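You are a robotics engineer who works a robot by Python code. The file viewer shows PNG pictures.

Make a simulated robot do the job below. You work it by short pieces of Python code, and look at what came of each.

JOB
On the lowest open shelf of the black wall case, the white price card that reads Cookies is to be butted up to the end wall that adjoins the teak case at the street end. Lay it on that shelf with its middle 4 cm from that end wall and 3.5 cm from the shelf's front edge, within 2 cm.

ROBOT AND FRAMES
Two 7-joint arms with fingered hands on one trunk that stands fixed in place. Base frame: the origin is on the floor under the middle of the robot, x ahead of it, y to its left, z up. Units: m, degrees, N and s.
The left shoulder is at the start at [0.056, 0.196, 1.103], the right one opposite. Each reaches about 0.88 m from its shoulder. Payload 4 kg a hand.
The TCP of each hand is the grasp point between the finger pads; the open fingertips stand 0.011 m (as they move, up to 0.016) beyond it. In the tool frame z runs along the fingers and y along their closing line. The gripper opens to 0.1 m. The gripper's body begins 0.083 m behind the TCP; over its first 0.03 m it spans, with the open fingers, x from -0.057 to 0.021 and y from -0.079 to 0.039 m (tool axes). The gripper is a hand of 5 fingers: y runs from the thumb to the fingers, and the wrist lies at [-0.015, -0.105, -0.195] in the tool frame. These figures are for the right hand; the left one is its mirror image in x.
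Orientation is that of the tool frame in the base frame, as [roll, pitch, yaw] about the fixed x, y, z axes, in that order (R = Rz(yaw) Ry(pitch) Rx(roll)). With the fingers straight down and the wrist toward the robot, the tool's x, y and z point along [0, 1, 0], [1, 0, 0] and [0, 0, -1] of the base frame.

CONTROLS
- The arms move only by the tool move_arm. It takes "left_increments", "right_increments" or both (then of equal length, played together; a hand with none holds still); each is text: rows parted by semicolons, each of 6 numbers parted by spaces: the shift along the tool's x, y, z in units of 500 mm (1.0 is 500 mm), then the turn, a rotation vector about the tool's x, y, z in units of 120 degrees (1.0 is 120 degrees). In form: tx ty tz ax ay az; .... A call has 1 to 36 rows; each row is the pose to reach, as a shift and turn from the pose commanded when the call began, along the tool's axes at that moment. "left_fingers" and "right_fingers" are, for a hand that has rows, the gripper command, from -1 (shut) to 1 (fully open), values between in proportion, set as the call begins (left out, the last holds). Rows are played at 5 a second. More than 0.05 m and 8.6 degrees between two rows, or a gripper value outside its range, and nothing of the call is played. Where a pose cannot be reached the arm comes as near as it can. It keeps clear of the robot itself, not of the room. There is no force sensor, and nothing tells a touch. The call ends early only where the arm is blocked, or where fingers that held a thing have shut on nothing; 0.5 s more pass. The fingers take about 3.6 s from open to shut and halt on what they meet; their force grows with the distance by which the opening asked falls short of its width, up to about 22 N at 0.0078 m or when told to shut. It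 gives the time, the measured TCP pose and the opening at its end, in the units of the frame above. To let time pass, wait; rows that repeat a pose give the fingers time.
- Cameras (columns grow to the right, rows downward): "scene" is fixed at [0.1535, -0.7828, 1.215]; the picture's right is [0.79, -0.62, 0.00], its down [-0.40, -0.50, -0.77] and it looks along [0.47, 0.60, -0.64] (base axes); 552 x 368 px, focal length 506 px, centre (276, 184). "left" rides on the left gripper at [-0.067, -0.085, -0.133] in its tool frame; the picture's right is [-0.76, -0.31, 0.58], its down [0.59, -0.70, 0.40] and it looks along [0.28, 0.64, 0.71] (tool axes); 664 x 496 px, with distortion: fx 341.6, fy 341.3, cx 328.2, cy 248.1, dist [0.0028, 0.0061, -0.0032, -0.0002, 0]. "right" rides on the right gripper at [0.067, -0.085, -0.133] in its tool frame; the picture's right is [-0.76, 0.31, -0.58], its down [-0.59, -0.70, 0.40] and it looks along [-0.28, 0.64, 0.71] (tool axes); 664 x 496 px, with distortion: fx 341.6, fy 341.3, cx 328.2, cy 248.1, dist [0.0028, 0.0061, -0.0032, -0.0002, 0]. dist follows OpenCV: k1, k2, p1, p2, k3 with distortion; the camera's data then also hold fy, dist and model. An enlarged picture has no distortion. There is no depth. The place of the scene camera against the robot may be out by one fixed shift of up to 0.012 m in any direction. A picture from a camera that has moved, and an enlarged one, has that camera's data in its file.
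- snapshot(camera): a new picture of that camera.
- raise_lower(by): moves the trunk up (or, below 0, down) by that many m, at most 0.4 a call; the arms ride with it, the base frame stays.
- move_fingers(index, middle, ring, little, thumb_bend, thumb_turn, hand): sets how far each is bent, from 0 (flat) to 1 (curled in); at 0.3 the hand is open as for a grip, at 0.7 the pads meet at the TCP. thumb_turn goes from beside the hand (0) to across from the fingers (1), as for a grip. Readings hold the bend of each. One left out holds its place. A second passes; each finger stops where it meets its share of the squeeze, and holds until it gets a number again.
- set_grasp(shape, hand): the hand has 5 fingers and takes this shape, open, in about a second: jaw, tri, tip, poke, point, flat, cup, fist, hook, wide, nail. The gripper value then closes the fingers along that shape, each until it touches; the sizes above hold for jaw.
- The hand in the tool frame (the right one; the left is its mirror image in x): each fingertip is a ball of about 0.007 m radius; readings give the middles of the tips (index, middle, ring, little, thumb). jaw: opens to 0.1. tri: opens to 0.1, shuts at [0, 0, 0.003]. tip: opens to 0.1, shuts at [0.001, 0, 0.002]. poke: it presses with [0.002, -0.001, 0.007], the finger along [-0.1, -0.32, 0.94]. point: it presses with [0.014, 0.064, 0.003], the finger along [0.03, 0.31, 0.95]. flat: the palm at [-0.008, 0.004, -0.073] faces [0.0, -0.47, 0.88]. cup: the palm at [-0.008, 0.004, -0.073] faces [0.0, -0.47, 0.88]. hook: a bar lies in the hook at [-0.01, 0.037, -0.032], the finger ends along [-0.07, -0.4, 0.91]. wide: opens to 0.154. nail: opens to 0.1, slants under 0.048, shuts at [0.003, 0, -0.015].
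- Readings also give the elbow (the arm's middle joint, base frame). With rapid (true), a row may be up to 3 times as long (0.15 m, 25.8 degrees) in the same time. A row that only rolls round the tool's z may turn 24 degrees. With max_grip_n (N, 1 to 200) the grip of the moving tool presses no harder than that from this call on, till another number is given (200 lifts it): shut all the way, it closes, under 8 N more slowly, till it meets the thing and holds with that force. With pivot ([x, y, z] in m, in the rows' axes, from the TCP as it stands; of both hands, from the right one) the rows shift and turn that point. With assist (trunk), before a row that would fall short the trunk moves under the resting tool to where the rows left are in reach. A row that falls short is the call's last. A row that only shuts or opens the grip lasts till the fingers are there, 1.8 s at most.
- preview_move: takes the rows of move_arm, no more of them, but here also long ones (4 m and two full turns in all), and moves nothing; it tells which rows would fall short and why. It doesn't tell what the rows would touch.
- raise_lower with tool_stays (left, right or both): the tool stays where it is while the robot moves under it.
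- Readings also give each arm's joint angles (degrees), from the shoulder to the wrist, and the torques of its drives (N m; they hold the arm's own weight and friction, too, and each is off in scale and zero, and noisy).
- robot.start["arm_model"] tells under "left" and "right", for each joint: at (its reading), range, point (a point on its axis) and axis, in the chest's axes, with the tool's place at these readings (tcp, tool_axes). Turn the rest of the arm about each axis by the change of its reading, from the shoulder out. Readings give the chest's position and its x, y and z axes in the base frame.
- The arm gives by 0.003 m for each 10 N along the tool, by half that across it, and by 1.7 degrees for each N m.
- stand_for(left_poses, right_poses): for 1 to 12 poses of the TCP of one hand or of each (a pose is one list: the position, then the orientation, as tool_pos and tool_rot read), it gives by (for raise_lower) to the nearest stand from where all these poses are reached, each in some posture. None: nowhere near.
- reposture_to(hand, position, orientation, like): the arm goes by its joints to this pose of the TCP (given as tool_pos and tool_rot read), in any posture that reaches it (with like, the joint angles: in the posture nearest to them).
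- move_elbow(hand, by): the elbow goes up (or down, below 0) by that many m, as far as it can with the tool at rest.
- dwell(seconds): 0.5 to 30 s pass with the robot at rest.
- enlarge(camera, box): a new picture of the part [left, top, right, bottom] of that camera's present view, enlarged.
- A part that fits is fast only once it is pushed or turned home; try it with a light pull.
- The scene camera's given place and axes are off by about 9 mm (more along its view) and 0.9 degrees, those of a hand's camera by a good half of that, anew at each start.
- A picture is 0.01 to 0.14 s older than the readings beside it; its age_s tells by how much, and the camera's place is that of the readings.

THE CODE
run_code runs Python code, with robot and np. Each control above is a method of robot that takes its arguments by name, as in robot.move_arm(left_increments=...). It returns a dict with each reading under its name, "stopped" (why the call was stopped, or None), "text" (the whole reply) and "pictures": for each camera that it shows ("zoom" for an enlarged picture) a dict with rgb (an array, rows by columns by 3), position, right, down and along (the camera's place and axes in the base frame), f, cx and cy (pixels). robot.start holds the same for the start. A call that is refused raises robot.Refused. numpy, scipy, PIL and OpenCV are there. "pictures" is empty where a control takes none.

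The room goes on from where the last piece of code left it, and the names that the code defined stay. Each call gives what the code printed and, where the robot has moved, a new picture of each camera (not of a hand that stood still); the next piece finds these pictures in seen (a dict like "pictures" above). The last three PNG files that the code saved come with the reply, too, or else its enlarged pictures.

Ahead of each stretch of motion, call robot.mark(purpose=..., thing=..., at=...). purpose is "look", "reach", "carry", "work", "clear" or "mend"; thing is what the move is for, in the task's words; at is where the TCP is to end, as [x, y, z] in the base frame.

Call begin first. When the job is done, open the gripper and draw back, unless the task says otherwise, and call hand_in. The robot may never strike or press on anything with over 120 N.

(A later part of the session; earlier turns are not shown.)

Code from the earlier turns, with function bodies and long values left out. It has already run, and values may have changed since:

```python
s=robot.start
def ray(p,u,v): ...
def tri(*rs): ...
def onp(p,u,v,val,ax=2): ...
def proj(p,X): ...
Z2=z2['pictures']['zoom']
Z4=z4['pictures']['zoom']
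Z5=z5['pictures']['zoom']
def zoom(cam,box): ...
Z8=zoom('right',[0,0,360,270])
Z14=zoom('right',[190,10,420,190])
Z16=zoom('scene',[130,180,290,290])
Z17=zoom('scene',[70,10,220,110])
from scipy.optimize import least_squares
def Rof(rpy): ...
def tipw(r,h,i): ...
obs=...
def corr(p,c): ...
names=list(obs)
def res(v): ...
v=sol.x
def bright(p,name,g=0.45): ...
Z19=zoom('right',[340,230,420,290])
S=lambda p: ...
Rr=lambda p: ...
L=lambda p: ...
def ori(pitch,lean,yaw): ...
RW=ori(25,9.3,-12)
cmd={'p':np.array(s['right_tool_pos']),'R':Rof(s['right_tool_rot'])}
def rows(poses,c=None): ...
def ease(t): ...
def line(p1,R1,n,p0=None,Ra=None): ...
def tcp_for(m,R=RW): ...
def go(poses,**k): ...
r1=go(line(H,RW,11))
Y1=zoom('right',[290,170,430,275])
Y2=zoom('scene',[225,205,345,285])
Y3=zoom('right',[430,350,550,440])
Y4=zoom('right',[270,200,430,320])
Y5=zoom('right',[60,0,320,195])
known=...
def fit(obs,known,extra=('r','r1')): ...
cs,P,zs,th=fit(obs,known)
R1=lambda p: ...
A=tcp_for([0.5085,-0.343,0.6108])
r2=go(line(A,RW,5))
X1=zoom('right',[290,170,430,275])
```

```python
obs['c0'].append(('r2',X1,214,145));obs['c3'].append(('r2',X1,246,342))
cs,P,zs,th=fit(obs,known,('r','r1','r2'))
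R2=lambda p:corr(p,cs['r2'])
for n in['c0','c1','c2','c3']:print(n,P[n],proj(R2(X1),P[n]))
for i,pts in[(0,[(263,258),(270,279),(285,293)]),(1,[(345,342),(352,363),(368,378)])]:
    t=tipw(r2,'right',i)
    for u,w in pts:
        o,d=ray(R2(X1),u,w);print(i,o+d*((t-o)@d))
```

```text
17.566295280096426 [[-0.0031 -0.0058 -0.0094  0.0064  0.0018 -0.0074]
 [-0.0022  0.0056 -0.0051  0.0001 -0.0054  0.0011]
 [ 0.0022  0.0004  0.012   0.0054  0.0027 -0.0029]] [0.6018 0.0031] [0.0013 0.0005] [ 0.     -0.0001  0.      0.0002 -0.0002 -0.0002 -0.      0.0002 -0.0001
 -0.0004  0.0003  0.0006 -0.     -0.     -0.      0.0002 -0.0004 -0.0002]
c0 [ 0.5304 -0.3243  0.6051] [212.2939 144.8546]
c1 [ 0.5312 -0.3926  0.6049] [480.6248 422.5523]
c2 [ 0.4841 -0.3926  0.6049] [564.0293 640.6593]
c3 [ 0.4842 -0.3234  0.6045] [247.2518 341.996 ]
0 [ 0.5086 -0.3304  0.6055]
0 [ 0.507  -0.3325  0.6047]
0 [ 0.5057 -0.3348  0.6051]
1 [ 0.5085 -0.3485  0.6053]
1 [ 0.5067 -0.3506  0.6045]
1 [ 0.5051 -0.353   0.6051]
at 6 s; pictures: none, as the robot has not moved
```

```python
A=tcp_for([0.5085,-0.343,0.6086])
robot.mark(purpose='work',thing='white price card that reads Cookies',at=[float(x) for x in A])
r3=go(line(A,RW,2))
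X3=zoom('right',[290,170,430,275])
```

```text
None 6.3 [0.4587, -0.334, 0.5871] [155.0, 9.4, 78.1] cmd [ 0.4578 -0.3331  0.5865]
bend [0.3, 0.3, 0.3, 0.3, 0.3, 0.98] tips [[0.0058, 0.0555, 0.0007], [-0.0111, 0.0572, 0.0043], [-0.028, 0.0566, -0.0006], [-0.0431, 0.053, -0.0208], [-0.0001, -0.0584, 0.0029]]
q [-12.8, 15.3, 2.5, 103.7, -20.9, -27.7, 31.0] tau [1.55, 3.82, 2.19, 6.33, -0.27, 0.49, 0.1]
tips world [ 0.5102 -0.3352  0.6087] [ 0.5096 -0.3525  0.6089]
at 6 s; pictures: scene, 037_zoom.png
```

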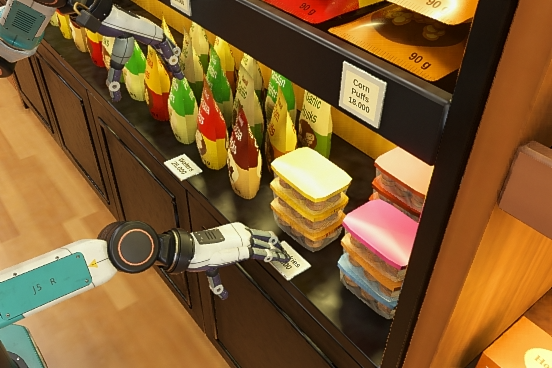

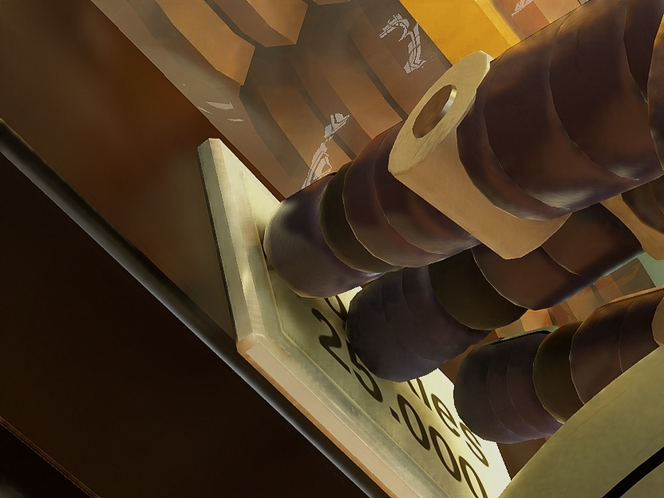

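```python
B1=tcp_for([0.5175,-0.500,0.6080])
robot.mark(purpose='carry',thing='white price card that reads Cookies',at=[float(x) for x in tcp_for([0.5200,-0.527,0.6080])])
r4=go(line(B1,RW,16))
X4=zoom('right',[290,170,430,275]);X5=zoom('scene',[300,268,450,368])
```

```text
None 9.9 [0.4682, -0.4903, 0.5887] [154.9, 9.4, 78.2] cmd [ 0.4668 -0.4901  0.5859]
bend [0.3, 0.3, 0.3, 0.3, 0.28, 0.98] tips [[0.0058, 0.0555, 0.0007], [-0.0111, 0.057, 0.0038], [-0.028, 0.0566, -0.0006], [-0.0431, 0.053, -0.0208], [-0.0001, -0.0584, 0.0029]]
q [-10.9, 35.7, 5.4, 88.2, -3.2, -15.3, 33.9] tau [2.21, 9.74, 4.52, 4.24, 0.01, 0.26, 0.11]
tips world [ 0.5196 -0.4914  0.6104] [ 0.5188 -0.5086  0.611 ]
at 10 s; pictures: scene, right, 040_zoom.png, 041_zoom.png
```

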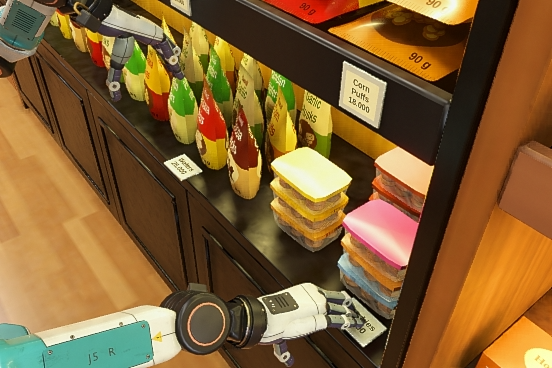

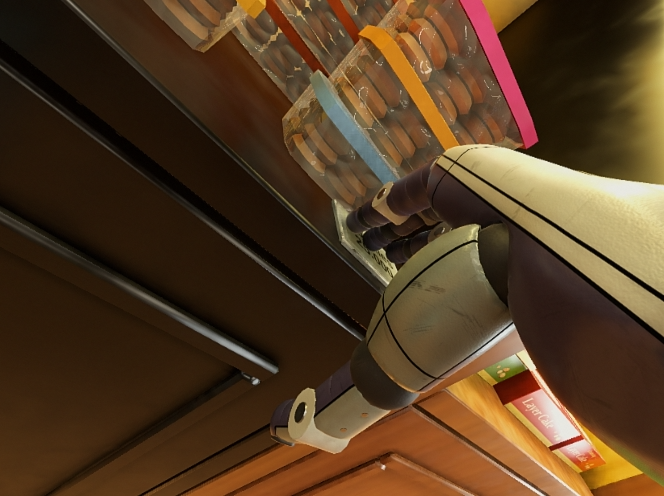

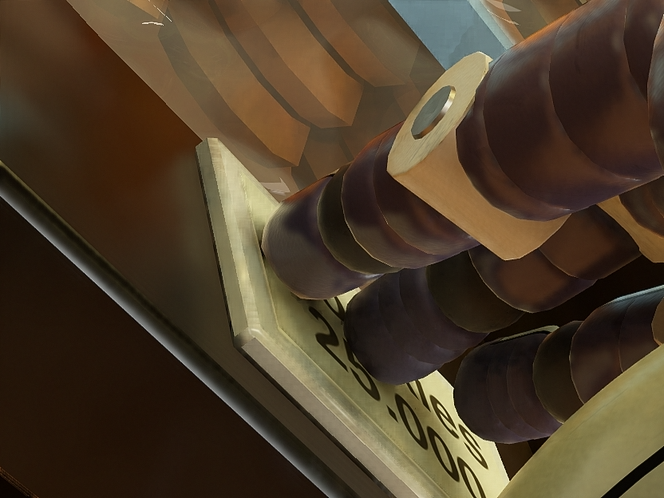

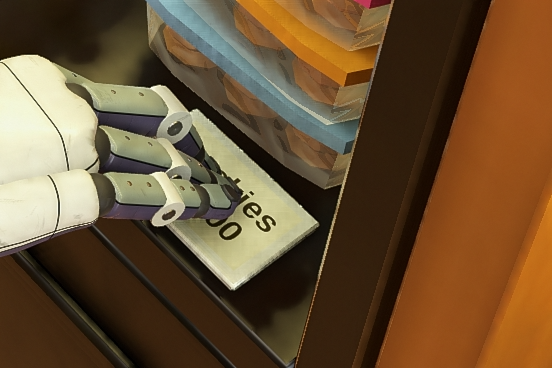

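```python
zt=zs+th
k=[onp(S(X5),u,w,zt) for u,w in[(196,109),(319,223),(232,287)]]
print(k,(k[0]+k[2])/2)
print('edge',onp(S(X5),283,366,zs),onp(S(X5),200,283,zs),'tub',onp(S(X5),326,189,zs),onp(S(X5),264,152,zs),onp(S(X5),176,74,zs))
print('wall',onp(S(X5),297,366,0.4845,0))
print(r4['chest position'],r3['chest position'],r4['chest axes'],r3['chest axes'])
X6=zoom('right',[380,290,560,425]);bright(X6,'a.png',0.6)
```

```text
[array([ 0.5406, -0.4803,  0.6049]), array([ 0.5396, -0.5488,  0.6049]), array([ 0.4925, -0.5479,  0.6049])] [ 0.5165 -0.5141  0.6049]
edge [ 0.4854 -0.5812  0.6018] [ 0.4859 -0.538   0.6018] tub [ 0.5556 -0.5385  0.6018] [ 0.5491 -0.511   0.6018] [ 0.5488 -0.4606  0.6018]
wall [ 0.4845 -0.5873  0.6109]
[0.0369, 0.0006, 1.1039] [0.0372, 0.0006, 1.1039] [[0.9928, 0.0001, -0.1201], [-0.0001, 1.0, -0.0001], [0.1201, 0.0001, 0.9928]] [[0.9927, 0.0004, -0.1203], [-0.0004, 1.0, 0.0], [0.1203, 0.0, 0.9927]]
at 10 s; pictures: a.png
```

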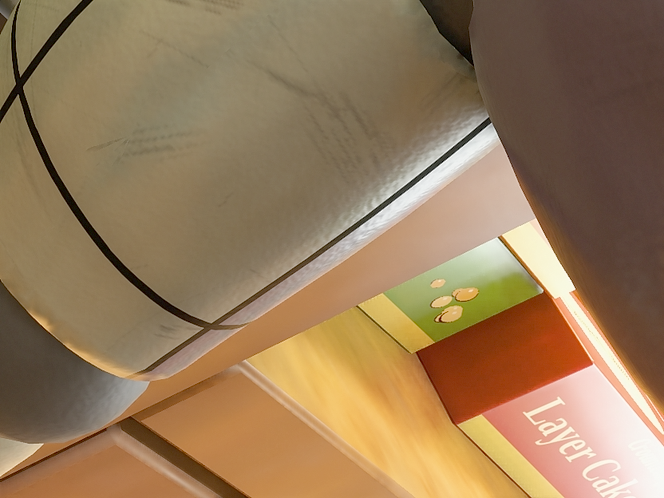

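```python
B2=tcp_for([0.5203,-0.530,0.6076])
robot.mark(purpose='carry',thing='white price card that reads Cookies',at=[float(x) for x in B2])
r5=go(line(B2,RW,6))
X7=zoom('right',[290,170,430,275]);X8=zoom('scene',[300,268,450,368])
```

```text
None 11.6 [0.4705, -0.5198, 0.5875] [154.8, 9.5, 78.2] cmd [ 0.4696 -0.5201  0.5855]
bend [0.31, 0.3, 0.3, 0.3, 0.28, 0.98] tips [[0.0058, 0.0555, 0.0007], [-0.0111, 0.057, 0.0038], [-0.028, 0.0566, -0.0006], [-0.0431, 0.053, -0.0208], [-0.0001, -0.0584, 0.0029]]
q [-9.8, 39.6, 4.4, 83.6, -0.1, -11.9, 34.7] tau [3.14, 10.23, 4.51, 3.88, -0.01, 0.08, 0.06]
tips world [ 0.5219 -0.5208  0.6092] [ 0.521  -0.538   0.6099]
at 12 s; pictures: scene, right, 045_zoom.png, 046_zoom.png
```

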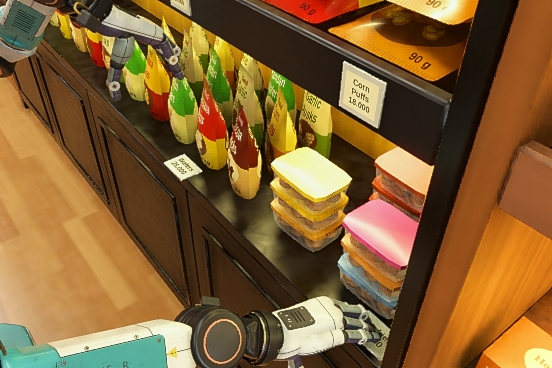

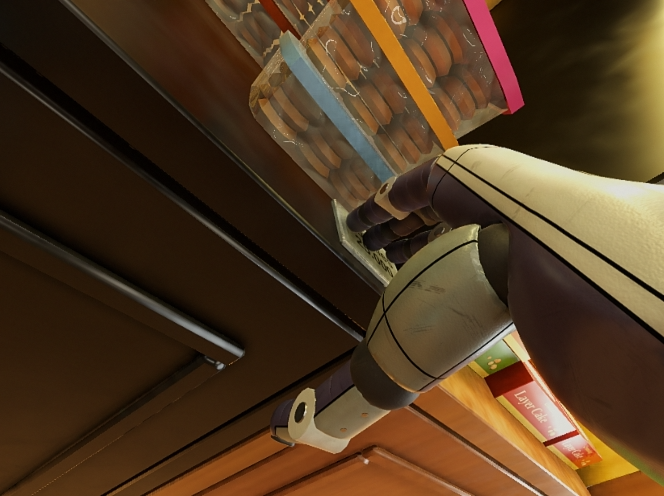

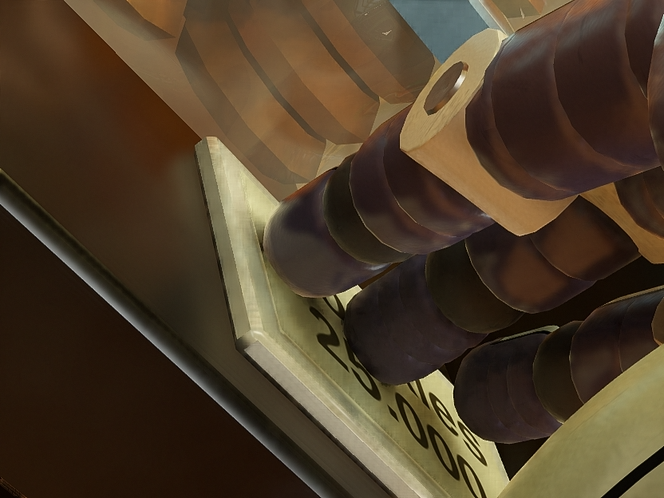

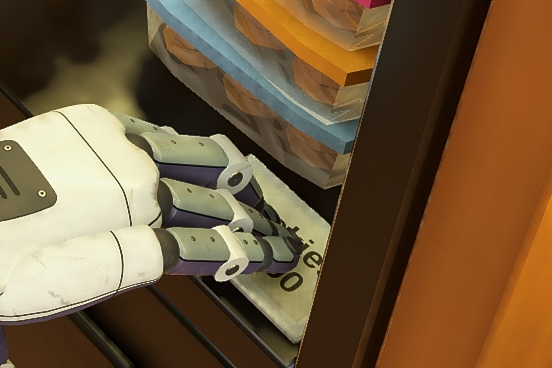

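```python
k=[onp(S(X8),u,w,zt) for u,w in[(251,154),(293,341)]]
c=(k[0]+k[1])/2;print(k,c,c[0]-0.4845,c[1]+0.584)
assert abs(c[0]-0.5195)<0.005 and abs(c[1]+0.544)<0.005
p0=cmd['p'].copy();E=p0+[-0.10,0.015,0.12]
c1_=p0+[0,0,0.045];c2_=p0+[-0.02,0.008,0.085]
poses=[]
for i in range(1,13):
    t=ease(i/12);poses.append(((1-t)**3*p0+3*t*(1-t)**2*c1_+3*t*t*(1-t)*c2_+t**3*E,RW))
robot.mark(purpose='clear',thing='white price card that reads Cookies',at=[float(x) for x in E])
r6=go(poses)
F1=zoom('scene',[300,268,450,368])
sn=robot.snapshot(camera='right')['pictures']['right'];u,w=proj(sn,c);print(u,w)
F2=zoom('right',[int(u-80),int(w-60),int(u+80),int(w+60)]);bright(F2,'a.png',0.6);bright(F1,'b.png',0.8)
```

```text
[array([ 0.5422, -0.5098,  0.6049]), array([ 0.4941, -0.5775,  0.6049])] [ 0.5182 -0.5437  0.6049] 0.03365811172496319 0.040311200196535446
None 14.4 [0.3712, -0.5052, 0.7062] [155.0, 9.4, 78.2] cmd [ 0.3696 -0.5051  0.7055]
bend [0.3, 0.3, 0.3, 0.3, 0.28, 0.98] tips [[0.006, 0.0552, 0.0001], [-0.0111, 0.057, 0.0038], [-0.028, 0.0566, -0.0006], [-0.0431, 0.053, -0.0208], [-0.0001, -0.0584, 0.0029]]
q [-42.5, 43.6, 26.9, 116.5, 4.9, -22.5, 40.2] tau [-0.82, 7.64, 6.26, 4.45, -0.15, 0.69, 0.08]
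tips world [ 0.4222 -0.5059  0.7281] [ 0.4218 -0.5235  0.7284]
261.4078591905366 269.5551446418429
at 14 s; pictures: scene, right, a.png, b.png
```

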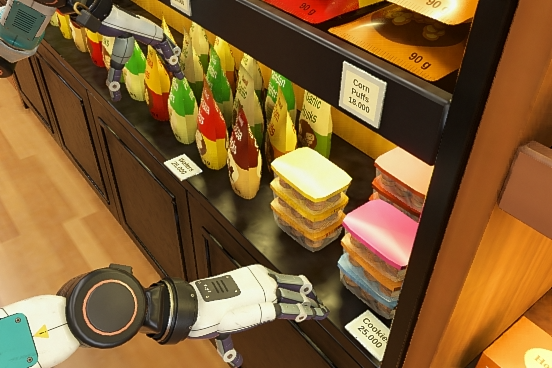

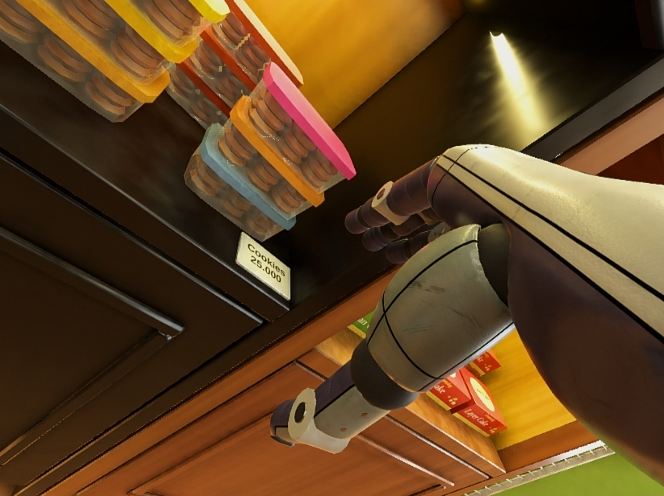

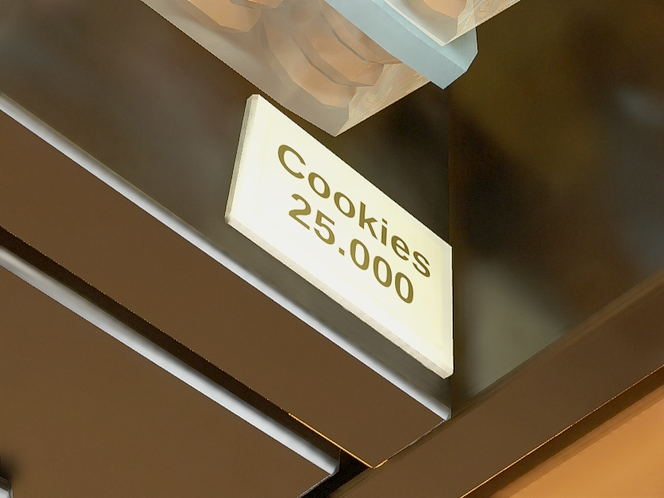

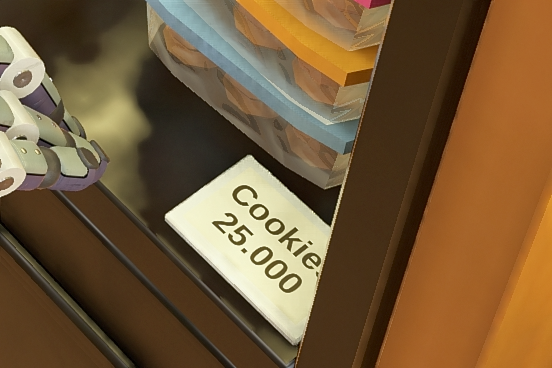

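```python
k=[onp(R2(F2),u,w,zt) for u,w in[(256,94),(452,247),(453,370),(231,214)]];c=np.mean(k,0)
wl=[onp(R2(F2),u,w,zs) for u,w in[(450,405),(448,150)]];ed=[onp(R2(F2),u,w,zs-0.001) for u,w in[(447,415),(0,100)]]
print(k,c,wl,ed);print('from wall',c[1]-np.mean(wl,0)[1],'from edge',c[0]-np.mean(ed,0)[0])
```

```text
[array([ 0.5389, -0.5093,  0.6049]), array([ 0.5393, -0.5776,  0.6049]), array([ 0.4936, -0.5777,  0.6049]), array([ 0.4923, -0.5087,  0.6049])] [ 0.516  -0.5433  0.6049] [array([ 0.4858, -0.58  ,  0.6018]), array([ 0.5876, -0.5794,  0.6018])] [array([ 0.4832, -0.58  ,  0.6008]), array([ 0.484 , -0.456 ,  0.6008])]
from wall 0.03634868390202939 from edge 0.0323921175787123
at 14 s; pictures: none, as the robot has not moved
```

Request:
hand_in()

```text
Handed in.
```

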